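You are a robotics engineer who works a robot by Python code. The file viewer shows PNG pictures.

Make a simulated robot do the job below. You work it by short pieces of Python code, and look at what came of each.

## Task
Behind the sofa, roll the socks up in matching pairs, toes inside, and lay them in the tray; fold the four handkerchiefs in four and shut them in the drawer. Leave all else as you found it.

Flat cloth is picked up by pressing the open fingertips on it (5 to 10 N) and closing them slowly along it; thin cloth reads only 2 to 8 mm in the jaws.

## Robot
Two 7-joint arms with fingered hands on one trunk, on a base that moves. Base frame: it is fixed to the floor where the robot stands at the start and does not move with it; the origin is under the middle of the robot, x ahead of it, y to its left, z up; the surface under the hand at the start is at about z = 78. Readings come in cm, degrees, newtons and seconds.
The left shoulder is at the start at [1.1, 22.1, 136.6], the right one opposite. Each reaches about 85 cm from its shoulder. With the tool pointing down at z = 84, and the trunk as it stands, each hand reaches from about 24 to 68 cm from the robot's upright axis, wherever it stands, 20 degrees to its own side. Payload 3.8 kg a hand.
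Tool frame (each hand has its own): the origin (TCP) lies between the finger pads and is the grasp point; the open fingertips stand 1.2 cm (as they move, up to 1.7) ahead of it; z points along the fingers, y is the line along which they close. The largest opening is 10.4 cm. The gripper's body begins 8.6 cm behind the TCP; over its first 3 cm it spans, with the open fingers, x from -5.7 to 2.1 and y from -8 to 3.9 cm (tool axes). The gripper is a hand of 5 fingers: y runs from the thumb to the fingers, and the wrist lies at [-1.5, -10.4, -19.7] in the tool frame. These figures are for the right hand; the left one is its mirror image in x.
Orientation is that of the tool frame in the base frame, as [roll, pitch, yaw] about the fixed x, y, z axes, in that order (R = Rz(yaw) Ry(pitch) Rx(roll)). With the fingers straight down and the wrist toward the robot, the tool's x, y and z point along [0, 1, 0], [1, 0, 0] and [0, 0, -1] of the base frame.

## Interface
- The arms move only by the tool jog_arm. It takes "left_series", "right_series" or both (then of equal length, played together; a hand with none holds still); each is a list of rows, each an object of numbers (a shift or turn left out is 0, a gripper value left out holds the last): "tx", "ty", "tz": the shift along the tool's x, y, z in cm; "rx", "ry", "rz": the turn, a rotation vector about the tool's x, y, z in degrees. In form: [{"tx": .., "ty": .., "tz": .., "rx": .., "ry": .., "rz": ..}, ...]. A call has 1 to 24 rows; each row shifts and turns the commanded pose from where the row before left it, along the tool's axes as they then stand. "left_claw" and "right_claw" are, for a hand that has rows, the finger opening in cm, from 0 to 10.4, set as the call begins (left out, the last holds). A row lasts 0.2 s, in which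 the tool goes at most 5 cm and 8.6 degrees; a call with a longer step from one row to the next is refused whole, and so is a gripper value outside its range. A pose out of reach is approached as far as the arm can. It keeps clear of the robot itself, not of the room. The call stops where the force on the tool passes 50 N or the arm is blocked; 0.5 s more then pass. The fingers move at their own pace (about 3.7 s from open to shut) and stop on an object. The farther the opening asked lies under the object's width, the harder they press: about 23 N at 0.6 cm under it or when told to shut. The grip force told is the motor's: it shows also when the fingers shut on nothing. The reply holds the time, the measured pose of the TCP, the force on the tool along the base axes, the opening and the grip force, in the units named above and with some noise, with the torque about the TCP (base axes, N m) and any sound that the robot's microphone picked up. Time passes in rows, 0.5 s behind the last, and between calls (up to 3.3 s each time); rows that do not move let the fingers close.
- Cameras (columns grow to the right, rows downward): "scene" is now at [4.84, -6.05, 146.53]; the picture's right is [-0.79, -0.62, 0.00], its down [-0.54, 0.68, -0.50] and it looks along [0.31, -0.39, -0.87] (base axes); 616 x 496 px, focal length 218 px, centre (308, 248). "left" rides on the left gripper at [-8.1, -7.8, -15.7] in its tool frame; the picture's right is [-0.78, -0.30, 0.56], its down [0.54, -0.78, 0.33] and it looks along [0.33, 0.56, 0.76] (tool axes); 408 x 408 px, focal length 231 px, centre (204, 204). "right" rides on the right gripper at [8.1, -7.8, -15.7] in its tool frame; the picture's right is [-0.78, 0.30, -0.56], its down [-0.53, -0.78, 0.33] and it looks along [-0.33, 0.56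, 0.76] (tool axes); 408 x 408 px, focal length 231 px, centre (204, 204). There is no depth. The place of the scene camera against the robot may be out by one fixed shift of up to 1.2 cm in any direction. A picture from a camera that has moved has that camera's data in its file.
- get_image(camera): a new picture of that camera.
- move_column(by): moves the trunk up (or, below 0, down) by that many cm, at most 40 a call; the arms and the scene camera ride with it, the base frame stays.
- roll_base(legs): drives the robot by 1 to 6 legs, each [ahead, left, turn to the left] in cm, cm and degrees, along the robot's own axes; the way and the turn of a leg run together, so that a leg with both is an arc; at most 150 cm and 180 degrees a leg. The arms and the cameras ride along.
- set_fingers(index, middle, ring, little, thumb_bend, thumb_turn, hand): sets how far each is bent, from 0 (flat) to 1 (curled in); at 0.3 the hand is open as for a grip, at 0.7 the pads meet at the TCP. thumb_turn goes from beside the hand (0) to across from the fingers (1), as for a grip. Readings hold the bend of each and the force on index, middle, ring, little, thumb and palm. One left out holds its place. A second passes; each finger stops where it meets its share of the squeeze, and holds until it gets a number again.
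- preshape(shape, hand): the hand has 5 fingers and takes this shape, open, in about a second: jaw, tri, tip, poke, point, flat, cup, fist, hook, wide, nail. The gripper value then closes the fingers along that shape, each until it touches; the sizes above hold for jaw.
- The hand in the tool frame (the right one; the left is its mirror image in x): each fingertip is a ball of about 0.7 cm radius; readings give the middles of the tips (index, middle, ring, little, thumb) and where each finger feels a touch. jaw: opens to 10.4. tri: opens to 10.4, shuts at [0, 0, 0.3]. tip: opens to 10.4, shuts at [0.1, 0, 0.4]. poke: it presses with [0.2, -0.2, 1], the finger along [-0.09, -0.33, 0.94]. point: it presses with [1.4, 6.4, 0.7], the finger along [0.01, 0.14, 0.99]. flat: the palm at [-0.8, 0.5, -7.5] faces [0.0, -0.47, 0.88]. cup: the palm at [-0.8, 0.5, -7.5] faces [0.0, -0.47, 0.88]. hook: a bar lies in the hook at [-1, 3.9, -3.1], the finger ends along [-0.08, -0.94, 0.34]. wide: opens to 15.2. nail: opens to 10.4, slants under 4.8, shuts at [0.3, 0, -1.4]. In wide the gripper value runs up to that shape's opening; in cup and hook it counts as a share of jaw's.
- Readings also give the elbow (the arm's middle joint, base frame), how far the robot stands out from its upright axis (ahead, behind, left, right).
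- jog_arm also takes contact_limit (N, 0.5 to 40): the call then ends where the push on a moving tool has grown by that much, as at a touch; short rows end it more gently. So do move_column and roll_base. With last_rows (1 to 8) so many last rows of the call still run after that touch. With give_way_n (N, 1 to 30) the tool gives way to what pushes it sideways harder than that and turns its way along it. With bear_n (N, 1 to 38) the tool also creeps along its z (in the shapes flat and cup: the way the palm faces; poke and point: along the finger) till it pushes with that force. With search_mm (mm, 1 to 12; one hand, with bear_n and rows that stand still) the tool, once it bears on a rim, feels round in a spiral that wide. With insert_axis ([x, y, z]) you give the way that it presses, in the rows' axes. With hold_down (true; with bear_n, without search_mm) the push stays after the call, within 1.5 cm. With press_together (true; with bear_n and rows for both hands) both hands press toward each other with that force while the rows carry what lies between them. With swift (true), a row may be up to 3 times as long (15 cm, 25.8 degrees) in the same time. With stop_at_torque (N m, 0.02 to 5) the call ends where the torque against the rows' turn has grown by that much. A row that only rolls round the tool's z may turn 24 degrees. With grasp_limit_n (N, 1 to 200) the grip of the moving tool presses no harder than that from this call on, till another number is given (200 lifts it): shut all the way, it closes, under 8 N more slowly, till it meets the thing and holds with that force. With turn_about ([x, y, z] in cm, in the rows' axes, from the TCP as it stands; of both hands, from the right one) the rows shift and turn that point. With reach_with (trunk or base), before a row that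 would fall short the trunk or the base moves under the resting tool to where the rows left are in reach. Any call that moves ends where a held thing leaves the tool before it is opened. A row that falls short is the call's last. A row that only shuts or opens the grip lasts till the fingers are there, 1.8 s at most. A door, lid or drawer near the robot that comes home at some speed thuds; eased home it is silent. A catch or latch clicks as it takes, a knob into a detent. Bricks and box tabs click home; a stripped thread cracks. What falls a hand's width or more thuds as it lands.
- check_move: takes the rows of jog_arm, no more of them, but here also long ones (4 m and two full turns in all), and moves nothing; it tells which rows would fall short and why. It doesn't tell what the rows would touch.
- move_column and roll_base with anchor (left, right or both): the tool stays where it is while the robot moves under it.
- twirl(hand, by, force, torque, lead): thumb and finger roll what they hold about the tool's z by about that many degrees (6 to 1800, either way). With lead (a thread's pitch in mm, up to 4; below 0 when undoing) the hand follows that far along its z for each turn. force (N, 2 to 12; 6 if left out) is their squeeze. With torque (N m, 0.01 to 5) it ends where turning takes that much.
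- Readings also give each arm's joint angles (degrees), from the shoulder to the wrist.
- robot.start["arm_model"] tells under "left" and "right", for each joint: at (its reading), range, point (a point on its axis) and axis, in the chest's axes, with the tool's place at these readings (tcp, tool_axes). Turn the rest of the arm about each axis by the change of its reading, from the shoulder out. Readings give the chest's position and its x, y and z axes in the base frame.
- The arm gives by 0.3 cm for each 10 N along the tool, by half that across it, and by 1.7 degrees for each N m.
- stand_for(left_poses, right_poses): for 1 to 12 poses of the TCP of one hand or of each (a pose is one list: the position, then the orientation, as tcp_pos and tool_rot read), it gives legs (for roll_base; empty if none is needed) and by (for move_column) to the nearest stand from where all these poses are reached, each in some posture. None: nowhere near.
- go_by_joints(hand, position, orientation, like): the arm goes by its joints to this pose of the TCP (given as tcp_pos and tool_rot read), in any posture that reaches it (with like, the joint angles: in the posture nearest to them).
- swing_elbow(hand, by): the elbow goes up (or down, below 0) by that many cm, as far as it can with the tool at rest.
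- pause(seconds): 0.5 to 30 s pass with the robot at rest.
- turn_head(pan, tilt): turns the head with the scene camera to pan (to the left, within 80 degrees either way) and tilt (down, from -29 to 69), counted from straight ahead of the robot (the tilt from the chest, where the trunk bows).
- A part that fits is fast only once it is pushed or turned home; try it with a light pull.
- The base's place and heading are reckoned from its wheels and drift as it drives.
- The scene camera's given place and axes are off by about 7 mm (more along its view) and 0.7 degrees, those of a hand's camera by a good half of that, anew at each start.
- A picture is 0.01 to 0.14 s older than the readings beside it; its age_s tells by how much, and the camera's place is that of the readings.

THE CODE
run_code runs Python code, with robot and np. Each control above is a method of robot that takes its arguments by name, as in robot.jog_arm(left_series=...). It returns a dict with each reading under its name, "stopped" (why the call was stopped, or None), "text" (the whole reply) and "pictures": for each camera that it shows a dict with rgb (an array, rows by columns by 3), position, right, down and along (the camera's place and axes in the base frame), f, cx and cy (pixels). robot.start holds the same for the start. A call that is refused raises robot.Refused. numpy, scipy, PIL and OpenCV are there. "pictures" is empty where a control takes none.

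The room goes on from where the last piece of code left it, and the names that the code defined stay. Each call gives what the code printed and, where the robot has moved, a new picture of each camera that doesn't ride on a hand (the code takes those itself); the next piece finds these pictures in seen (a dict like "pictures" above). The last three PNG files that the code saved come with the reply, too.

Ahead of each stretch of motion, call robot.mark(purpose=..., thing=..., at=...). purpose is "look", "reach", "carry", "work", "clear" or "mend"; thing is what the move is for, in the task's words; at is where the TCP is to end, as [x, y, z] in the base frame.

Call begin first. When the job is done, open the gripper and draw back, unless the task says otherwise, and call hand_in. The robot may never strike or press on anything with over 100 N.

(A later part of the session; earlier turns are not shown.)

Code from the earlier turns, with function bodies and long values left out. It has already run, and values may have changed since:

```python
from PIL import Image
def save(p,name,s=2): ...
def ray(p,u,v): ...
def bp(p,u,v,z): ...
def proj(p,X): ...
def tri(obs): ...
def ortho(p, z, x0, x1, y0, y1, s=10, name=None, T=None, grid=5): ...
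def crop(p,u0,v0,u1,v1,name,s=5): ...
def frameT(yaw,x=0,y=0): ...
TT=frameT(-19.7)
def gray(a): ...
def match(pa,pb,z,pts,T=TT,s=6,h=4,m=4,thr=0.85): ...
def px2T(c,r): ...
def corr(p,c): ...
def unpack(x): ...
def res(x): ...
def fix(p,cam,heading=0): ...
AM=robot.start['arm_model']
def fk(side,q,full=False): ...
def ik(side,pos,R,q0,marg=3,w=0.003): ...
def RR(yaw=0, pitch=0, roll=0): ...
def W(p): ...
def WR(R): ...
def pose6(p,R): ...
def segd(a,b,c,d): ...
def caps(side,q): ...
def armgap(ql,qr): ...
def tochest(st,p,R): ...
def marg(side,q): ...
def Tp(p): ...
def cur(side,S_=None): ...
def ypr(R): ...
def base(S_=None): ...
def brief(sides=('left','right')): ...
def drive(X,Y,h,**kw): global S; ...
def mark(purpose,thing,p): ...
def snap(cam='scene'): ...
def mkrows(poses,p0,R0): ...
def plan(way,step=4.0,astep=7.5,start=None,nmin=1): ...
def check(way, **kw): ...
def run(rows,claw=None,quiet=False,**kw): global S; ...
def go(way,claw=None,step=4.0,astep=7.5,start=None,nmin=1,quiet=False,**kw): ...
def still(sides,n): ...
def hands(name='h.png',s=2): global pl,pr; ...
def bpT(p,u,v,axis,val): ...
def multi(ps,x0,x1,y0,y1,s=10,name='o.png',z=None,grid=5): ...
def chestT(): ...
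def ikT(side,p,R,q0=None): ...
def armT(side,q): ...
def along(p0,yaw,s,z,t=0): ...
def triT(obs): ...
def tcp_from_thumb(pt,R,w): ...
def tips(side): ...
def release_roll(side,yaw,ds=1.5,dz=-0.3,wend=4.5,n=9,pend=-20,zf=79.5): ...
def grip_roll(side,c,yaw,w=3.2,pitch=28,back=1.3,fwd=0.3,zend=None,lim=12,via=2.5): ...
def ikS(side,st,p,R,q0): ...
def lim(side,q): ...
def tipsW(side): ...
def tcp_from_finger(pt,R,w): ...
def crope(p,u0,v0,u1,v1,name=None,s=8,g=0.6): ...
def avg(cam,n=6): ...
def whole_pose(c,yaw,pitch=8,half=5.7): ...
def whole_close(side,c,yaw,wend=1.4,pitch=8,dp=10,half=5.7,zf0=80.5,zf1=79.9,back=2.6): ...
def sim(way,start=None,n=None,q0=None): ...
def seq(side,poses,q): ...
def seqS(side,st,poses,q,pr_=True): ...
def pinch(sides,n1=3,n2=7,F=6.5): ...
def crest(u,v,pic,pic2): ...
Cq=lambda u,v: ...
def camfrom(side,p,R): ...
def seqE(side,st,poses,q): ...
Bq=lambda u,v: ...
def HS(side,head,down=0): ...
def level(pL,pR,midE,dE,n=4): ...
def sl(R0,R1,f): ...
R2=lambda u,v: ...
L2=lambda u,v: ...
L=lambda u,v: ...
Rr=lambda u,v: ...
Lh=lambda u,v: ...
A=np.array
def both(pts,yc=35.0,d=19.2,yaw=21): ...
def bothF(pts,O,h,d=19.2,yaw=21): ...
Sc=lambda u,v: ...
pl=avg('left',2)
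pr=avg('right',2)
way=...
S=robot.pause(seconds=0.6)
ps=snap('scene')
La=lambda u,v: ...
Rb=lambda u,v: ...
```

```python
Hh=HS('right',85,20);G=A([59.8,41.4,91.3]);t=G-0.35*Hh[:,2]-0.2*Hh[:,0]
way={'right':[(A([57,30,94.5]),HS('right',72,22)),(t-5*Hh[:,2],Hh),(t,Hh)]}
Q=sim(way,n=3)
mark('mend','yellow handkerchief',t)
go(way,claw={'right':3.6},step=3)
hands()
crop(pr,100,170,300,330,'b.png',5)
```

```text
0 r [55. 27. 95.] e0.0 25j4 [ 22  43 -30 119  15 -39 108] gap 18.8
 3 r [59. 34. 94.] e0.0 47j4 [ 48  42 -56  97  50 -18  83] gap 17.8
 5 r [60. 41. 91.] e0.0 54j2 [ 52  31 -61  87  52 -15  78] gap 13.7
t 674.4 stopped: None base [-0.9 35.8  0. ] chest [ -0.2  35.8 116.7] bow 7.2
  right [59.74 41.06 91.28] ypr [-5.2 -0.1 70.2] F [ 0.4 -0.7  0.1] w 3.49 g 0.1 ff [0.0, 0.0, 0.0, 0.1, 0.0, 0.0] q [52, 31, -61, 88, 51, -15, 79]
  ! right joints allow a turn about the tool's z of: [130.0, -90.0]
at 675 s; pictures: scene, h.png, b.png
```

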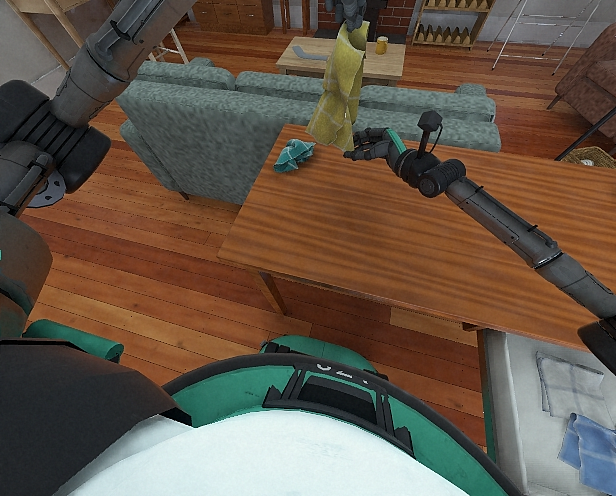

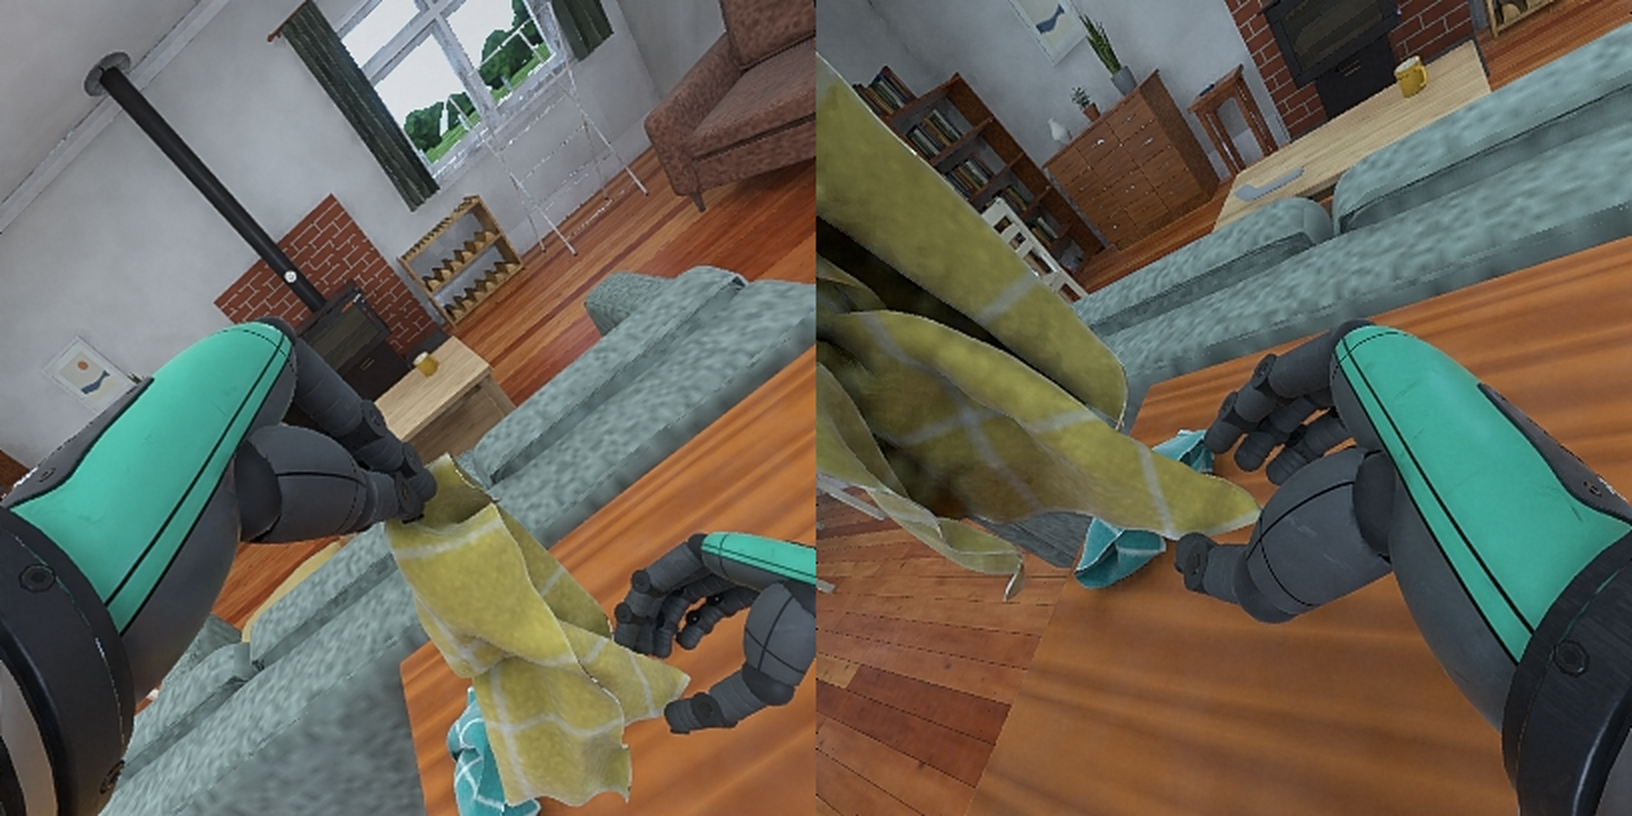

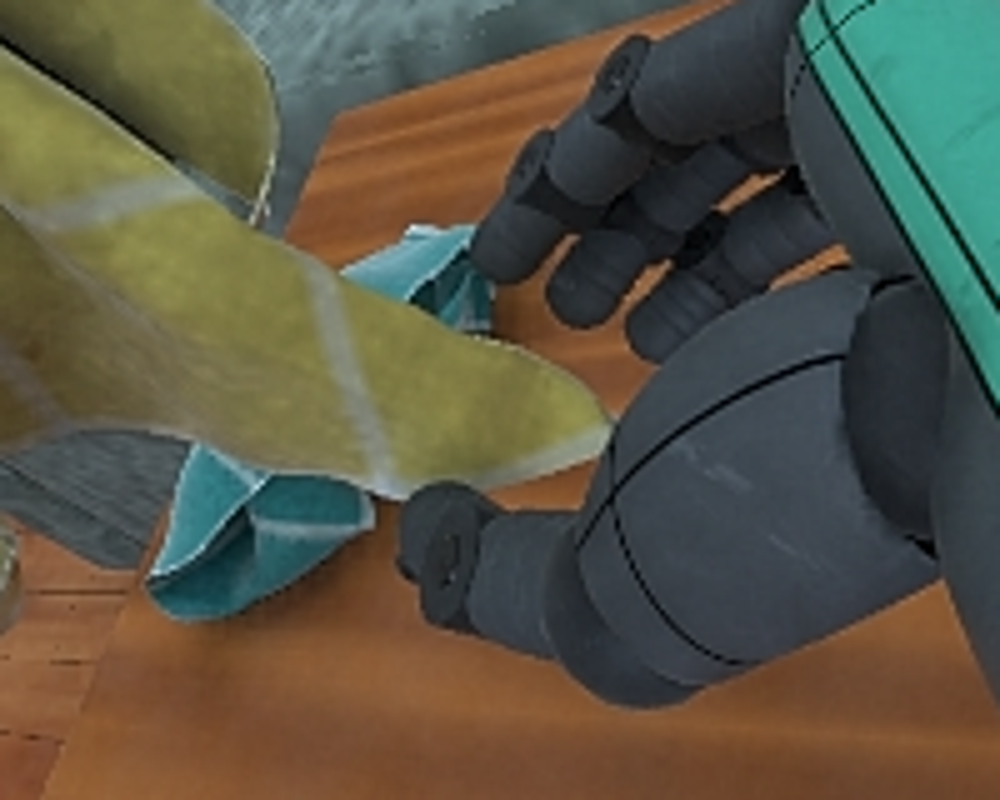

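```python
t2=t+0.6*Hh[:,2]-0.3*Hh[:,1]-0.2*Hh[:,0]
rows=plan({'right':[(t2,Hh)]},nmin=2);rows['right']+=still(['right'],6)['right']
run(rows,claw={'right':0},grasp_limit_n=12)
print(S['right_fingertips'])
hands()
crop(pr,100,170,300,330,'b.png',5)
HL=HS('left',-50,25);Rm=RR(-15,12,-12)
way={'right':[((59,35,97),RR(2,8,50)),((58.5,30,106),RR(9,20,25)),((58,28,116),RR(15,30,0))],
     'left':[((57,49,109),RR(-15,20,-8)),((55,50,102),sl(Rm,HL,0.45)),((53,47,97),HL)]}
Q=sim(way,n=2)
```

```text
t 677.5 stopped: None base [-0.9 35.8  0. ] chest [ -0.2  35.8 116.7] bow 7.2
  right [59.54 41.53 90.87] ypr [-4.7  0.1 69.7] F [ 0.3 -0.6  0. ] w 0.0 g 12.7 ff [0.0, 0.1, 0.0, 0.0, 0.0, 0.1] q [52, 30, -62, 87, 51, -15, 79]
  ! right joints allow a turn about the tool's z of: [130.0, -80.0]
[[0.66, 0.15, 0.42], [-1.1, 0.29, 0.42], [-2.75, -0.01, -0.03], [-4.37, 0.11, -1.18], [-0.12, -1.05, 0.41]]
 0 r [59. 39. 93.] e0.0 52j4 [ 57  36 -63  92  54 -20  75] l [ 58.  46. 112.] e0.0 30j4 [ 76  45 -51 114  43 -69  45] gap 14.4
 2 r [59. 35. 97.] e0.0 46j4 [ 66  43 -65  98  60 -30  66] l [ 57.  49. 109.] e0.0 31j4 [ 72  52 -48 113  55 -65  40] gap 14.9
 4 r [ 59.  32. 101.] e0.0 40j4 [ 71  47 -65 104  57 -38  64] l [ 56.  50. 106.] e0.0 27j4 [ 62  57 -45 117  51 -59  55] gap 14.8
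 6 r [ 59.  30. 105.] e0.0 36j4 [ 77  49 -65 108  54 -46  60] l [ 55.  50. 103.] e0.0 23j4 [ 53  60 -42 121  46 -53  71] gap 16.6
 8 r [ 58.  29. 109.] e0.0 33j4 [ 83  49 -65 111  51 -54  58] l [ 54.  50. 100.] e0.0 19j4 [ 41  61 -37 125  33 -49  91] gap 17.9
10 r [ 58.  28. 112.] e0.0 31j4 [ 88  49 -65 113  47 -61  57] l [54. 49. 99.] e0.0 16j4 [ 29  55 -33 128  16 -50 109] gap 18.4
12 r [ 58.  28. 116.] e0.0 30j4 [ 94  46 -66 114  44 -67  54] l [53. 47. 97.] e0.0 15j4 [ 20  45 -31 129   0 -55 123] gap 18.5
12 r [ 58.  28. 116.] e0.0 30j4 [ 94  46 -66 114  44 -67  54] l [53. 47. 97.] e0.0 15j4 [ 20  45 -31 129   0 -55 123] gap 18.5
at 679 s; pictures: scene, h.png, b.png
```

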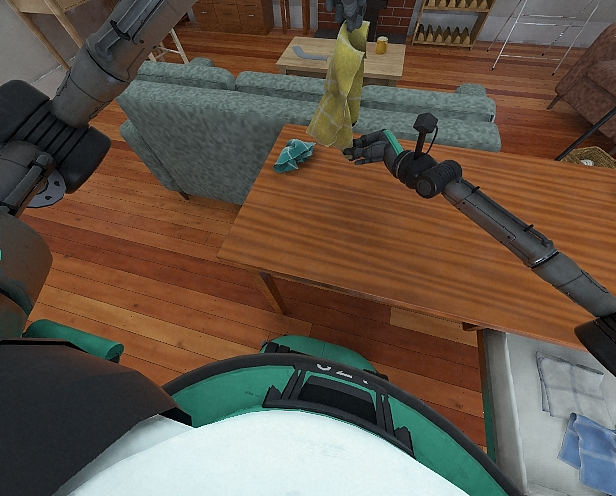

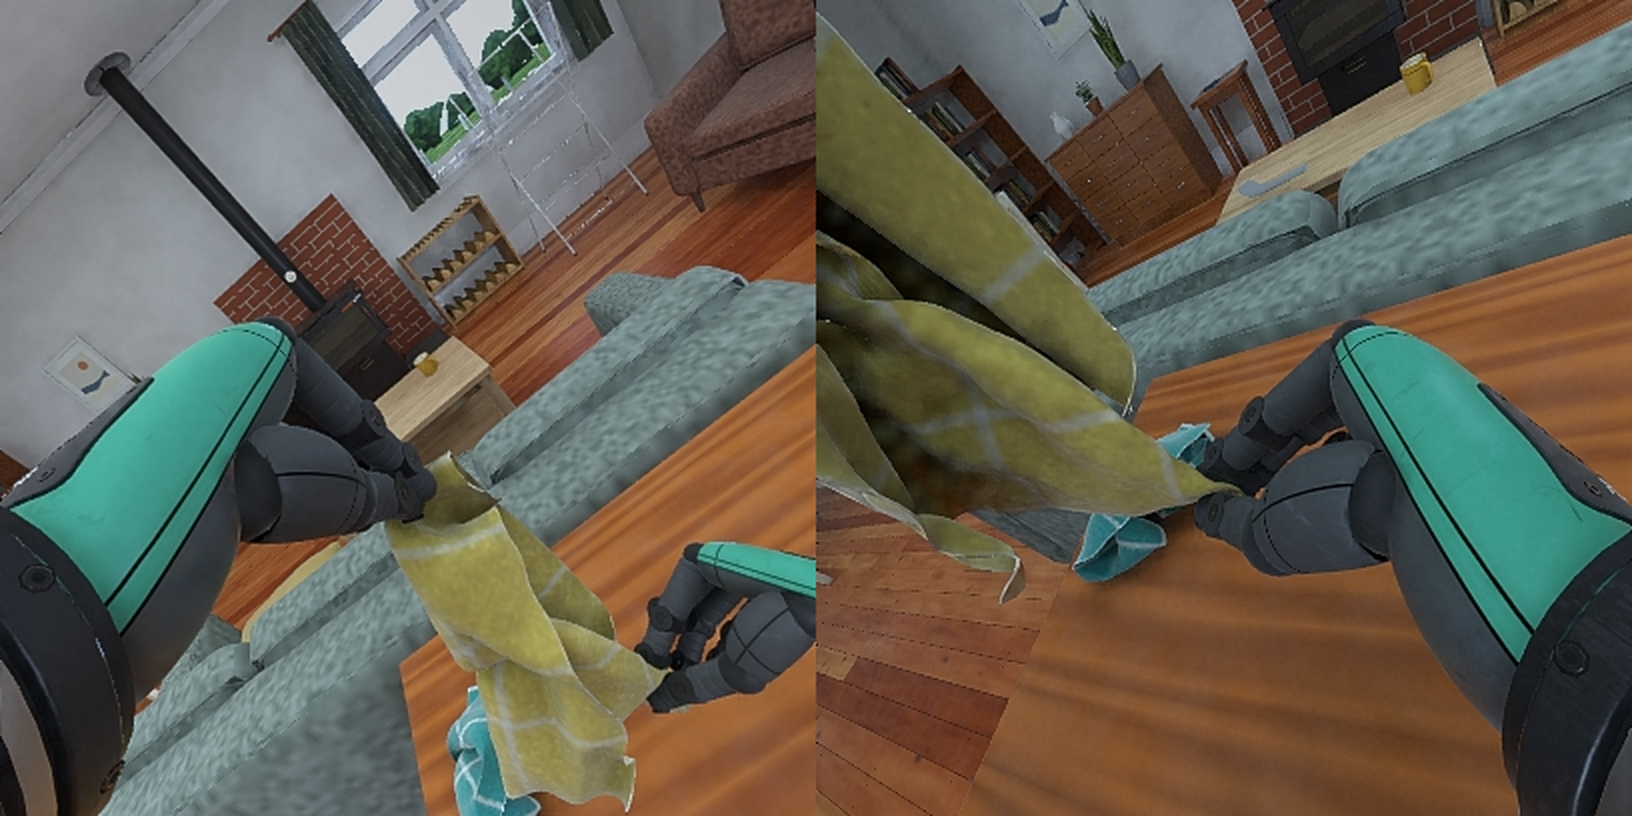

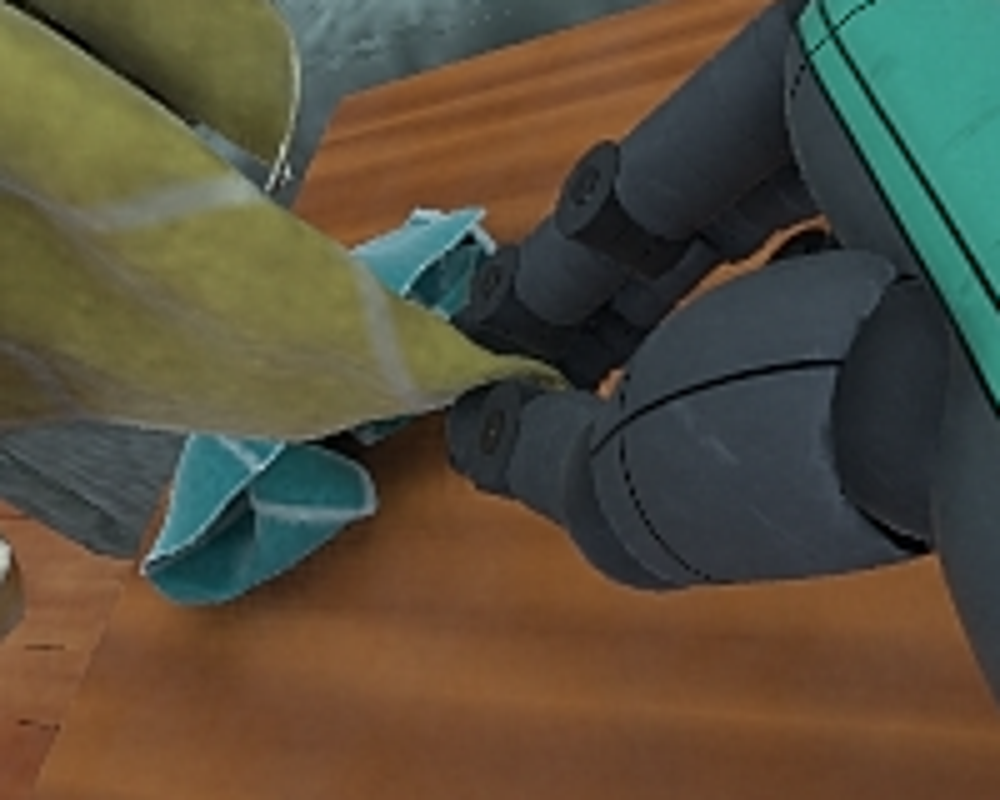

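```python
mark('mend','yellow handkerchief',(58,28,116))
w1={'right':[((59,35,97),RR(2,8,50)),((58.5,30,106),RR(9,20,25))],'left':[((57,48,109),RR(-15,20,-8)),((56,48,102),sl(Rm,HL,0.3))]}
go(w1,quiet=True)
w2={'right':[((58,28,116),RR(15,30,0))],'left':[((53,48,97),HL)]}
go(w2,claw={'left':3.0},step=3)
S=robot.pause(seconds=0.8)
print(S['right_fingertips'])
ps=snap('scene');hands()
crop(ps,370,0,500,190,'c.png',6)
```

```text
t 683.1 stopped: None base [-0.9 35.8  0. ] chest [ -0.2  35.8 116.6] bow 7.2
  right [ 58.08  27.97 115.96] ypr [15.1 29.6 -0.1] F [0.1 0.  0.1] w 0.0 g 11.8 ff [0.0, 0.0, 0.0, 0.0, 0.0, 0.0] q [94, 46, -67, 113, 45, -67, 54]
  left [53.01 48.01 97.05] ypr [ 39.8  -0.1 -65. ] F [-0.9 -1.2 -0.2] w 2.9 g 0.0 ff [0.0, 0.0, 0.0, 0.0, 0.0, 0.0] q [22, 50, -33, 130, 2, -53, 127]
  ! left joints allow a turn about the tool's z of: [340.0, -110.0]
  ! right joints allow a turn about the tool's z of: [130.0, -200.0]
[[0.88, 0.14, 0.41], [-0.95, 0.44, 0.35], [-2.75, -0.01, -0.03], [-4.37, 0.11, -1.18], [-0.25, -0.62, 0.27]]
at 686 s; pictures: scene, h.png, c.png
```

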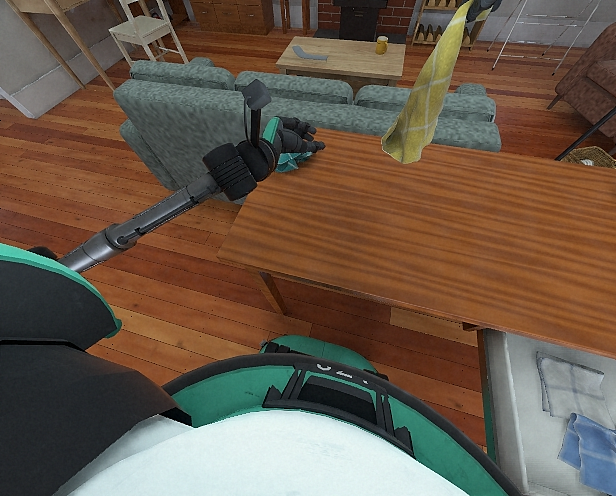

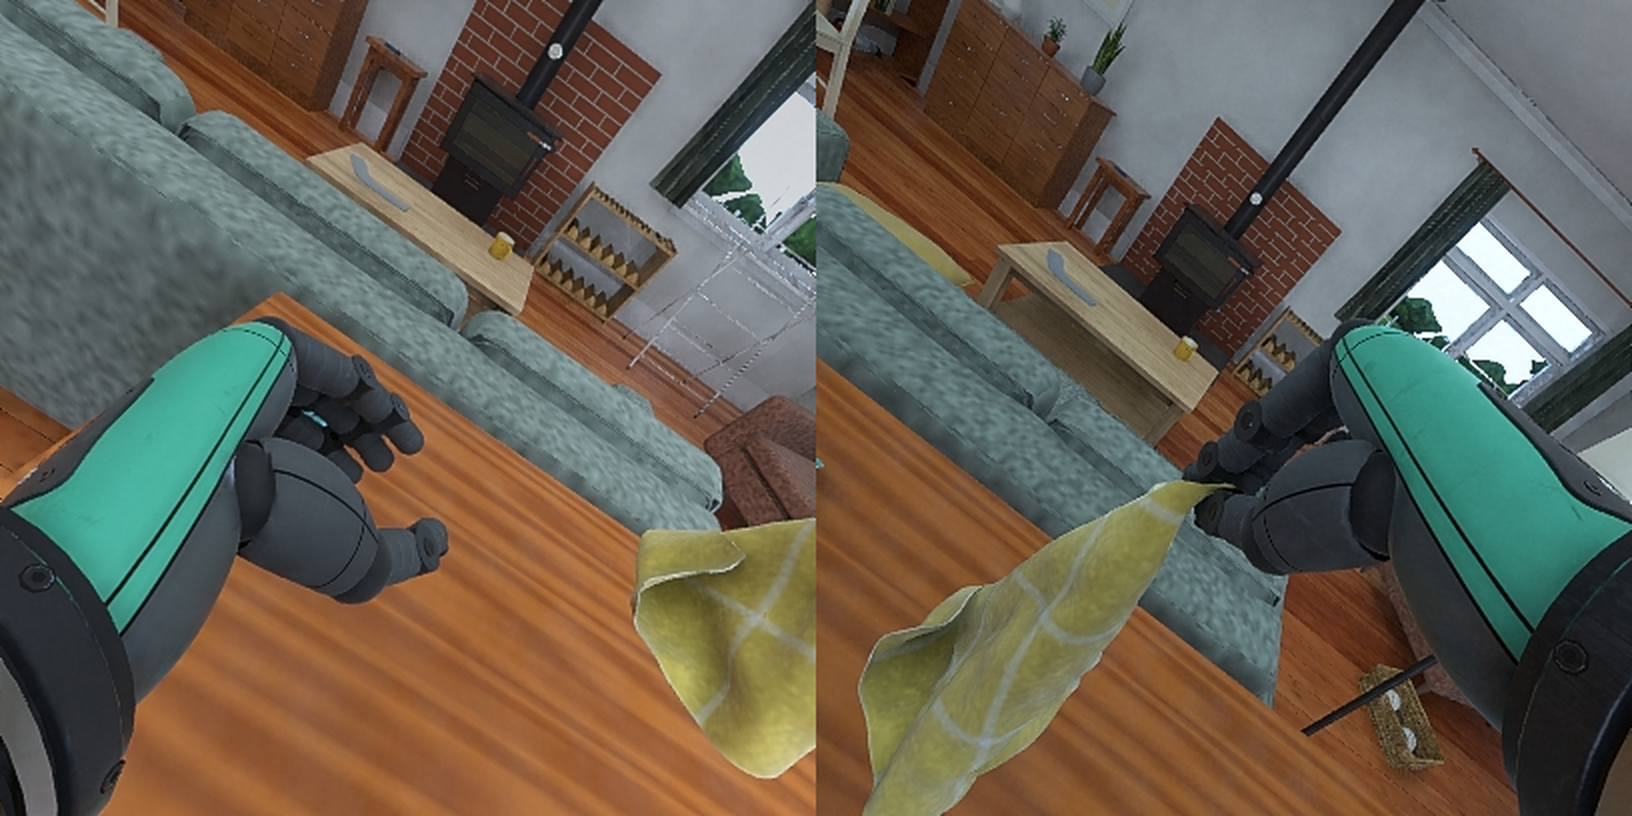

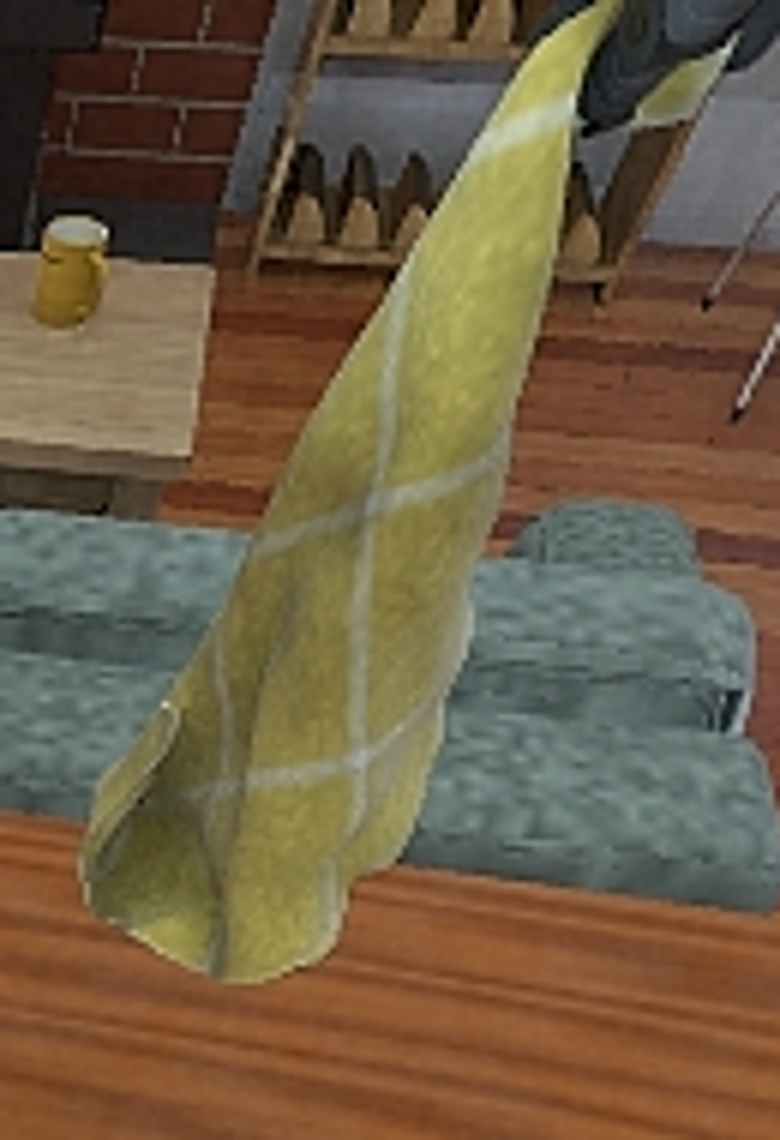

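```python
import inspect
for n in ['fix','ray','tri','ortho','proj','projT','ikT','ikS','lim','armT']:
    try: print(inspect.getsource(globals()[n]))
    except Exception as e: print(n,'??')
ps=snap('scene');hands('h.png',2)
Image.fromarray(ps['rgb'].astype('uint8')).resize((1232,992),Image.LANCZOS).save('s.png')
brief();print(S['right_fingertips'])
```

```text
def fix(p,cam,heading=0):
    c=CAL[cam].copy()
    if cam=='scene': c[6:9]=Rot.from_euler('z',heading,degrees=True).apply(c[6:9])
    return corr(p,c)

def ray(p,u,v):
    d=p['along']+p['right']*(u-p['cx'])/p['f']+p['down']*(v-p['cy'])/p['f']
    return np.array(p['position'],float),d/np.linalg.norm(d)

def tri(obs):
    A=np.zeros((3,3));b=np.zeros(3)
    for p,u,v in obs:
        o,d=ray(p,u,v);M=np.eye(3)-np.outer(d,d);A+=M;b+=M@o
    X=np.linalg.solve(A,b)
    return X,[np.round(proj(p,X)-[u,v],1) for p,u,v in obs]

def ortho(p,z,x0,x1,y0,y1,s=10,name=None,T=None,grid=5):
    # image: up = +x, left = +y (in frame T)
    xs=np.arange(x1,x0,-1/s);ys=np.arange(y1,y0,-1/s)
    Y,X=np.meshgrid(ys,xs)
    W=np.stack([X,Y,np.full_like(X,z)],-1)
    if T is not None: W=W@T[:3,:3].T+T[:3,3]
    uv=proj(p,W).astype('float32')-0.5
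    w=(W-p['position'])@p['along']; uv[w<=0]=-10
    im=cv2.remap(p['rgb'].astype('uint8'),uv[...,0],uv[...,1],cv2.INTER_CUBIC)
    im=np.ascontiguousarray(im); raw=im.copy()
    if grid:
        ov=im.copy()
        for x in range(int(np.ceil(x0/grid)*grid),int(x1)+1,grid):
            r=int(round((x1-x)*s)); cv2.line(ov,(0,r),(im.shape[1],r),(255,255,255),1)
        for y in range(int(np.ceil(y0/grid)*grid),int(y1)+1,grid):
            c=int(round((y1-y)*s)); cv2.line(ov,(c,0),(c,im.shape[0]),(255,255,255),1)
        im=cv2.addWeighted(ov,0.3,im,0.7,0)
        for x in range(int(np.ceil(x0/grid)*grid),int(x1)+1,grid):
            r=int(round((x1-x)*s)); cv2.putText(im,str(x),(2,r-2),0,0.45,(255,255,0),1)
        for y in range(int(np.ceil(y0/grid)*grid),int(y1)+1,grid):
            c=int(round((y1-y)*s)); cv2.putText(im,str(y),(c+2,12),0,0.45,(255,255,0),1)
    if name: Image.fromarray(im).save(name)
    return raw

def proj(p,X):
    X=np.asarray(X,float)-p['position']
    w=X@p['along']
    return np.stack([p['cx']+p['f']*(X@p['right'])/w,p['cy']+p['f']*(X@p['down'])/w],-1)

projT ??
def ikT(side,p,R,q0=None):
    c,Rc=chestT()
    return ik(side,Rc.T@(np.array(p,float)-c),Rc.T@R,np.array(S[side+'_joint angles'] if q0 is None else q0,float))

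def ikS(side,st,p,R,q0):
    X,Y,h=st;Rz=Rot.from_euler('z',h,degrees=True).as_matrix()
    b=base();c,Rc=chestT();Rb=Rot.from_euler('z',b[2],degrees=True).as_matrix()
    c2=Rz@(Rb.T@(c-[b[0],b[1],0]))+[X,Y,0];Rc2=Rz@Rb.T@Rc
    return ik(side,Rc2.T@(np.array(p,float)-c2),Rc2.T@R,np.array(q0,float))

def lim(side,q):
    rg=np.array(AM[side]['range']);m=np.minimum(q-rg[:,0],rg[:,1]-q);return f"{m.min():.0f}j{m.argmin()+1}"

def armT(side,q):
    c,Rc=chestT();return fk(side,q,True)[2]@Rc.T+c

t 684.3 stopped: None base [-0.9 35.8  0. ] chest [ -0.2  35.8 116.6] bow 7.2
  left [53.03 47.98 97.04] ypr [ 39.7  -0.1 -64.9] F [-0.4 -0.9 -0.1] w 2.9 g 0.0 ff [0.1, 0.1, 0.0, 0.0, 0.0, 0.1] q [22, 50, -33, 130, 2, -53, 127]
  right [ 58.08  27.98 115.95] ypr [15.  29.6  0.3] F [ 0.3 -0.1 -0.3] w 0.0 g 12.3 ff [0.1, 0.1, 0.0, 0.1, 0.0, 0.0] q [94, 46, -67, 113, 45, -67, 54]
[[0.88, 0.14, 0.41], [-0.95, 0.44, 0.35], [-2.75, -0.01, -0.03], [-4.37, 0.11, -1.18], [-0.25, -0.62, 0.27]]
at 688 s; pictures: h.png, s.png
```

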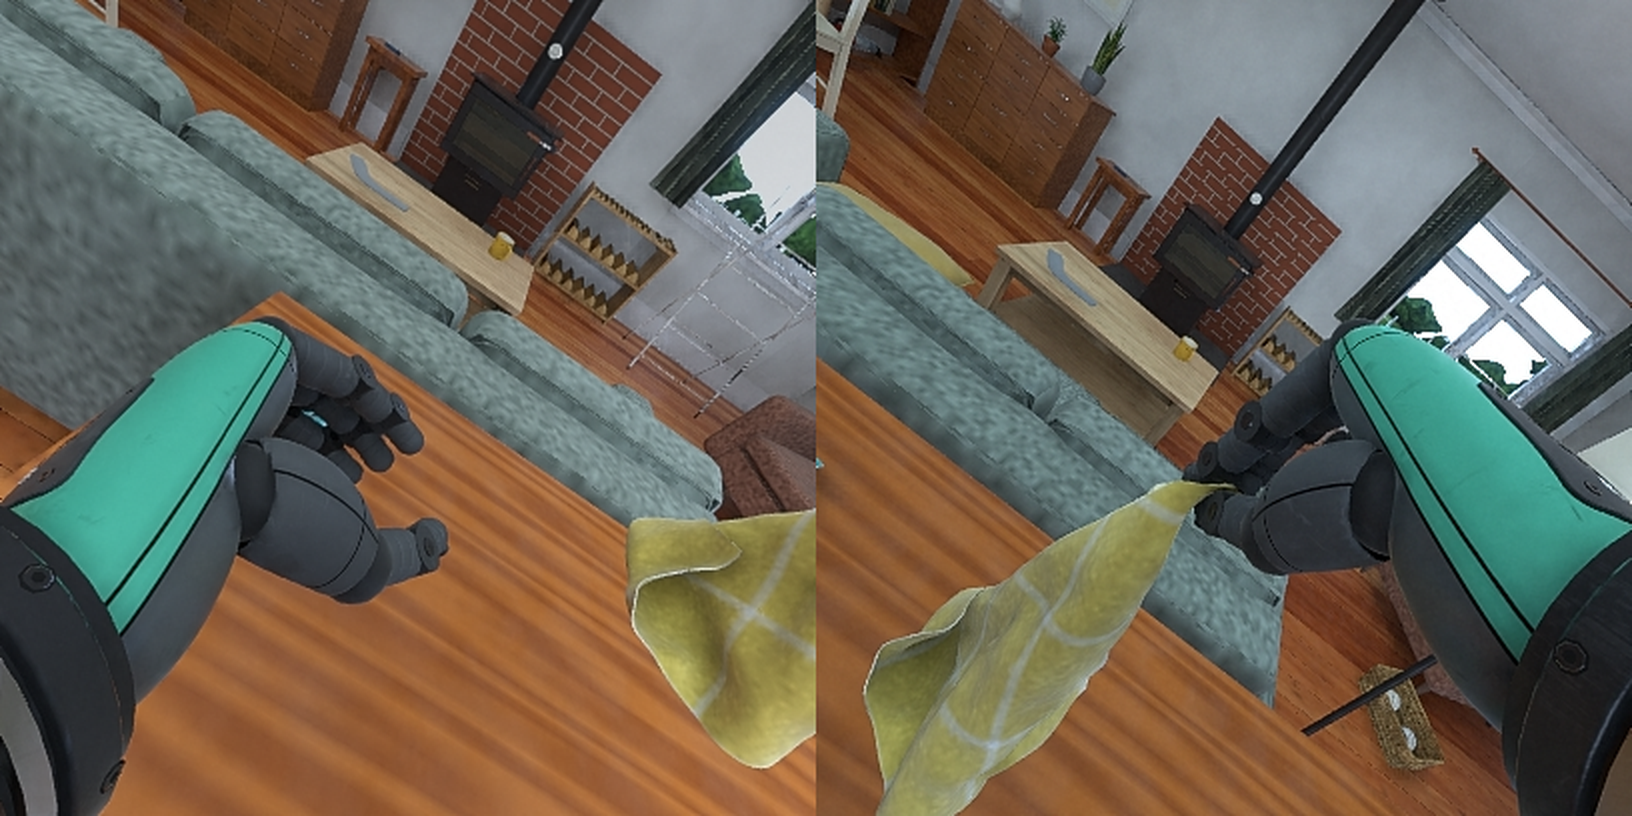

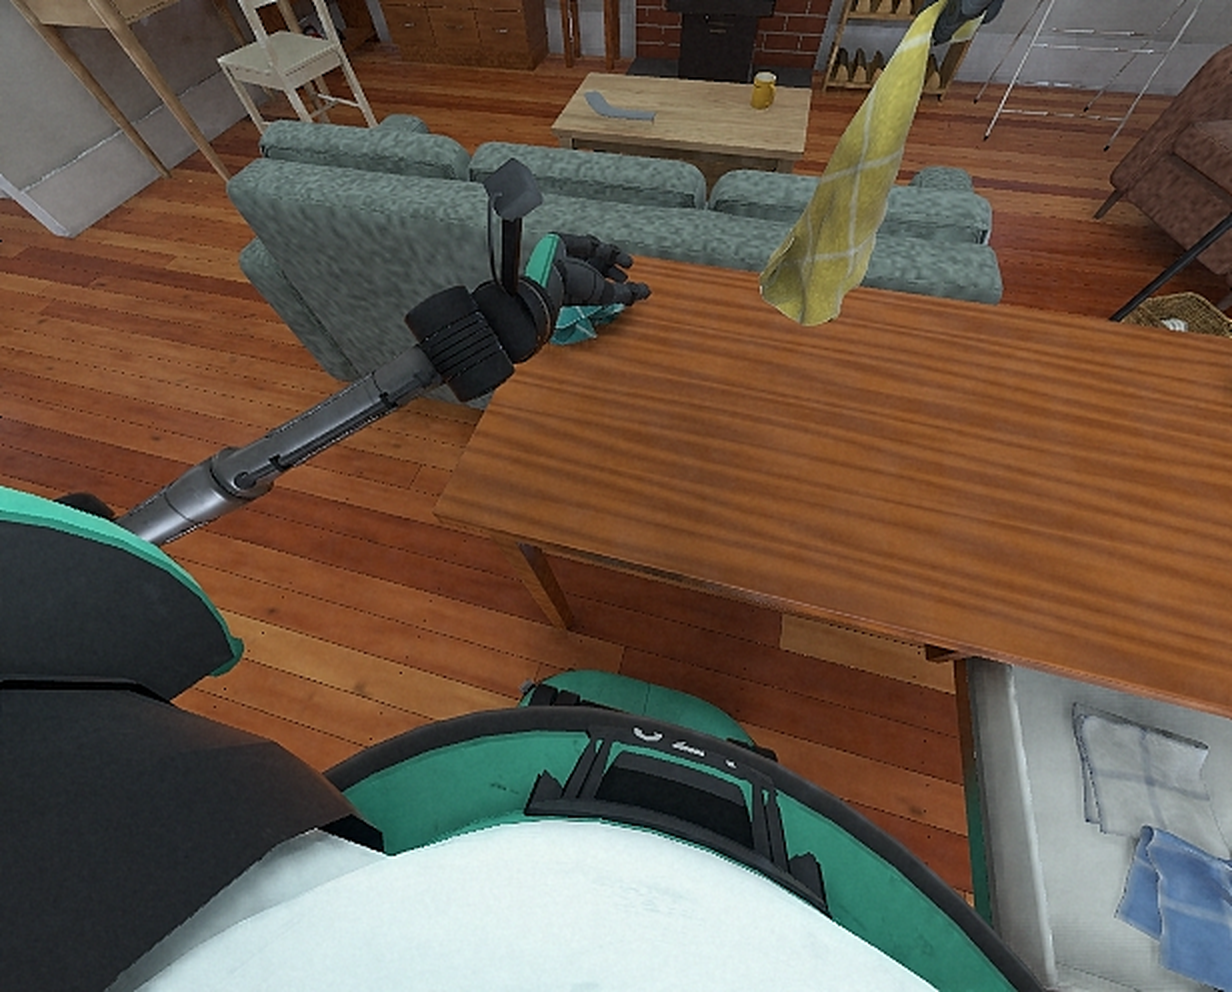

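```python
crop(ps,360,0,500,175,'s.png',6)
crop(pl,290,230,408,408,'l.png',6)
crop(pr,0,220,230,408,'r.png',5)
for q in (ps,pl,pr): print(Tp(q['position']).round(1),(TT[:3,:3].T@q['along']).round(2),(TT[:3,:3].T@q['down']).round(2))
print(triT([(ps,765/2,292/2),(pl,640/2,590/2)]))
print(triT([(ps,803/2,324/2),(pl,765/2,767/2)]))
```

```text
[ 11.8  38.1 126.5] [ 0.46  0.15 -0.88] [-0.85 -0.21 -0.48]
[ 39.9  51.1 111.1] [ 0.78 -0.07 -0.63] [-0.55 -0.56 -0.62]
[ 42.3  31.9 125.9] [ 0.92 -0.1  -0.39] [-0.35 -0.65 -0.67]
(array([56.97, 33.96, 95.2 ]), np.float64(3.5))
(array([50.36, 30.14, 96.99]), np.float64(4.3))
at 688 s; pictures: s.png, l.png, r.png
```

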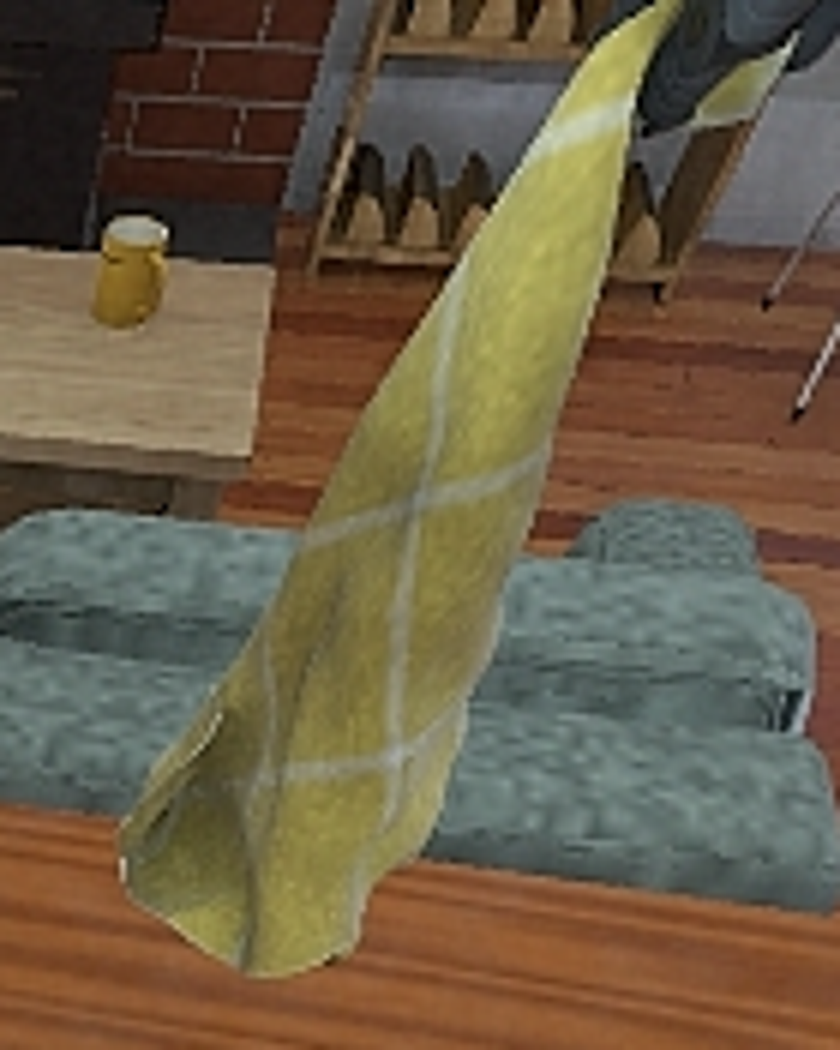

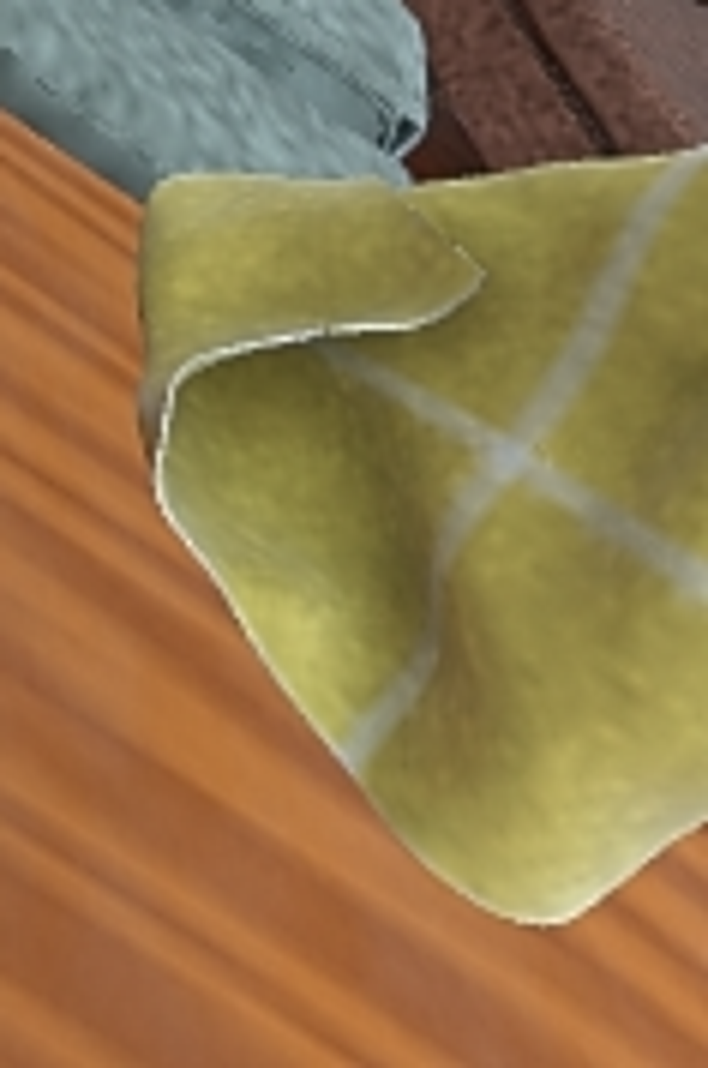

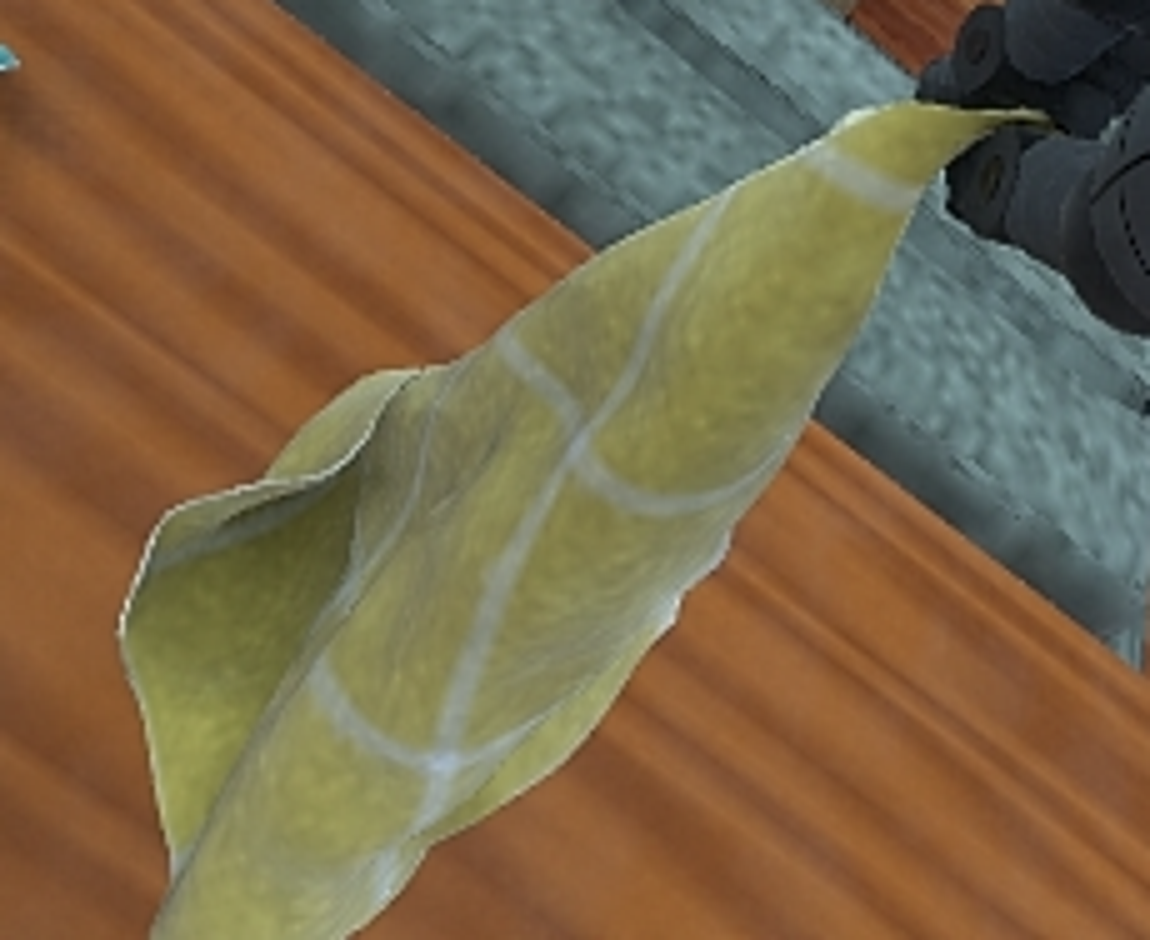

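```python
sc=lambda u,v:(ps,360+u/6,v/6); rc=lambda u,v:(pr,u/5,220+v/5); lc=lambda u,v:(pl,290+u/6,230+v/6)
print('1,12',triT([sc(415,500),rc(578,447)]))
print('1,18',triT([sc(395,760),rc(443,765)]))
print('l1 end',triT([sc(365,880),rc(385,880)]))
print('2,18',triT([sc(268,778),lc(505,460)]))
print('l2 end',triT([sc(243,965),lc(352,772)]))
print('diag tip',triT([sc(220,712),lc(485,275)]),triT([rc(415,378),lc(485,275)]))
print('right flare',triT([sc(430,850),rc(545,775)]),triT([sc(463,705),rc(678,605)]))
print('hem 6',triT([sc(633,105),rc(915,200)]))
print(AM['right']['range'])
q=np.array(S['right_joint angles'],float)
for P in [(55,22,116),(50,12,116)]:
    seq('right',[(A(P),RR(y,25)) for y in (0,-20,-40,-60,-75,-90)],q)
```

```text
1,12 (array([ 55.53,  29.93, 107.68]), np.float64(0.2))
1,18 (array([ 53.55,  28.02, 101.93]), np.float64(0.2))
l1 end (array([53.42, 27.23, 98.08]), np.float64(0.4))
2,18 (array([56.39, 30.86, 99.06]), np.float64(0.7))
l2 end (array([53.03, 29.93, 94.62]), np.float64(0.2))
diag tip (array([ 57.63,  32.89, 100.57]), np.float64(1.4)) (array([ 58.75,  32.66, 100.79]), np.float64(7.5))
right flare (array([56.65, 25.1 , 97.28]), np.float64(1.2)) (array([ 59.11,  25.33, 100.67]), np.float64(0.5))
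hem 6 (array([ 56.77,  28.57, 114.99]), np.float64(0.5))
[[-66.0, 170.0], [-23.0, 147.0], [-147.0, 147.0], [2.0, 144.0], [-164.0, 164.0], [-115.0, 115.0], [-172.0, 172.0]]
  right [ 55  22 116] [ 0. 25.  0.] e 0.0 [ 97  51 -66 119  45 -84  62] 25j4 elbow [ 24.  -7. 117.]
  right [ 55  22 116] [-20.  25.   0.] e 0.0 [ 101   40  -71  114   37 -104   77] 11j6 elbow [ 28.  -3. 119.]
  right [ 55  22 116] [-40.  25.   0.] e 0.0 [ 121   30  -94  103   51 -112   99] 3j6 elbow [ 28.   2. 127.]
  right [ 55  22 116] [-60.  25.   0.] e 0.0 [ 136   14 -115   88   74 -112  115] 3j6 elbow [ 27.   9. 133.]
  right [ 55  22 116] [-75.  25.   0.] e 0.0 [ 140    1 -129   73   92 -112  120] 3j6 elbow [ 26.  15. 135.]
  right [ 55  22 116] [-90.  25.  -0.] e 0.79 [ 141  -10 -144   60  109 -112  121] 3j6 elbow [ 26.  20. 134.]
  right [ 50  12 116] [ 0. 25.  0.] e 0.0 [ 95  75 -62 130  56 -74  56] 14j4 elbow [ 14. -14. 117.]
  right [ 50  12 116] [-20.  25.   0.] e 0.0 [ 99  63 -66 129  45 -98  73] 15j4 elbow [ 19. -11. 118.]
  right [ 50  12 116] [-40.  25.   0.] e 0.01 [ 121   52  -91  122   49 -112   94] 3j6 elbow [ 22.  -8. 124.]
  right [ 50  12 116] [-60.  25.   0.] e 0.0 [ 144   35 -119  110   71 -112  116] 3j6 elbow [ 22.  -1. 134.]
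  right [ 50  12 116] [-75.  25.   0.] e 0.0 [ 149   22 -130   99   87 -112  124] 3j6 elbow [ 23.   5. 137.]
  right [ 50  12 116] [-90.  25.  -0.] e 0.0 [ 150   10 -141   86  102 -112  129] 3j6 elbow [ 23.  11. 138.]
at 688 s; pictures: none, as the robot has not moved
```

```python
for way in ([(A((52,25,114)),RR(25,0,-30)),(A((48,24,112)),RR(15,-40,-15))],
            [(A((52,25,114)),RR(35,0,-45)),(A((48,24,112)),RR(20,-40,-25))]):
    Q=sim({'right':way},n=2)
    print(robot.check_move(right_series=plan({'right':way})['right'])['text'][:400])
    print(armT('right',Q['right']).round(0))
```

```text
0 r [ 57.  27. 116.] e0.0 31j4 [ 97  46 -68 113  49 -73  49] gap 19.1
 2 r [ 55.  26. 115.] e0.0 31j6 [102  43 -70 112  54 -84  40] gap 17.9
 4 r [ 53.  25. 114.] e0.0 21j6 [106  38 -74 110  58 -94  33] gap 16.3
 6 r [ 51.  25. 114.] e0.0 13j6 [ 108   33  -74  103   65 -102   29] gap 16.1
 8 r [ 50.  24. 113.] e0.0 5j6 [ 108   29  -74   92   74 -110   28] gap 17.0
10 r [ 48.  24. 112.] e0.0 3j6 [ 113   25  -82   81   88 -112   27] gap 17.8
11 r [ 48.  24. 112.] e0.0 3j6 [ 116   23  -88   75   96 -112   26] gap 18.2
every row is in reach
right fingertips at the last pose, as now bent (base frame): [[53.0, 7.2, 111.4], [53.4, 5.3, 111.6], [53.5, 3.7, 112.6], [54.5, 2.4, 113.7], [52.6, 6.2, 112.2]]
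[[  4.  21. 116.]
 [  4.  14. 116.]
 [ 11.  10. 119.]
 [ 30.   5. 125.]
 [ 38.  11. 129.]
 [ 51.  29. 134.]
 [ 52.  28. 128.]]
 0 r [ 57.  27. 116.] e0.0 30j4 [ 97  46 -68 114  47 -71  48] gap 18.7
 2 r [ 55.  26. 115.] e0.0 30j4 [101  44 -71 114  49 -79  39] gap 17.2
 4 r [ 54.  26. 115.] e0.0 28j6 [105  41 -75 115  50 -87  30] gap 15.8
 6 r [ 52.  25. 114.] e0.0 21j6 [109  38 -80 115  50 -94  22] gap 14.6
 8 r [ 51.  25. 114.] e0.0 13j6 [ 110   33  -78  107   60 -102   20] gap 14.5
10 r [ 50.  24. 113.] e0.0 5j6 [ 110   28  -77   96   70 -110   19] gap 14.7
12 r [ 48.  24. 112.] e0.0 3j6 [ 115   24  -85   85   84 -112   19] gap 15.0
13 r [ 48.  24. 112.] e0.0 3j6 [ 118   21  -91   78   92 -112   18] gap 15.3
every row is in reach
right fingertips at the last pose, as now bent (base frame): [[52.9, 7.0, 111.3], [53.6, 5.3, 111.8], [54.0, 3.9, 113.0], [55.2, 3.0, 114.1], [52.6, 6.1, 112.3]]
[[  4.  21. 116.]
 [  4.  14. 116.]
 [ 11.  11. 119.]
 [ 30.   6. 126.]
 [ 38.  13. 129.]
 [ 49.  32. 133.]
 [ 50.  30. 128.]]
at 688 s; pictures: scene
```

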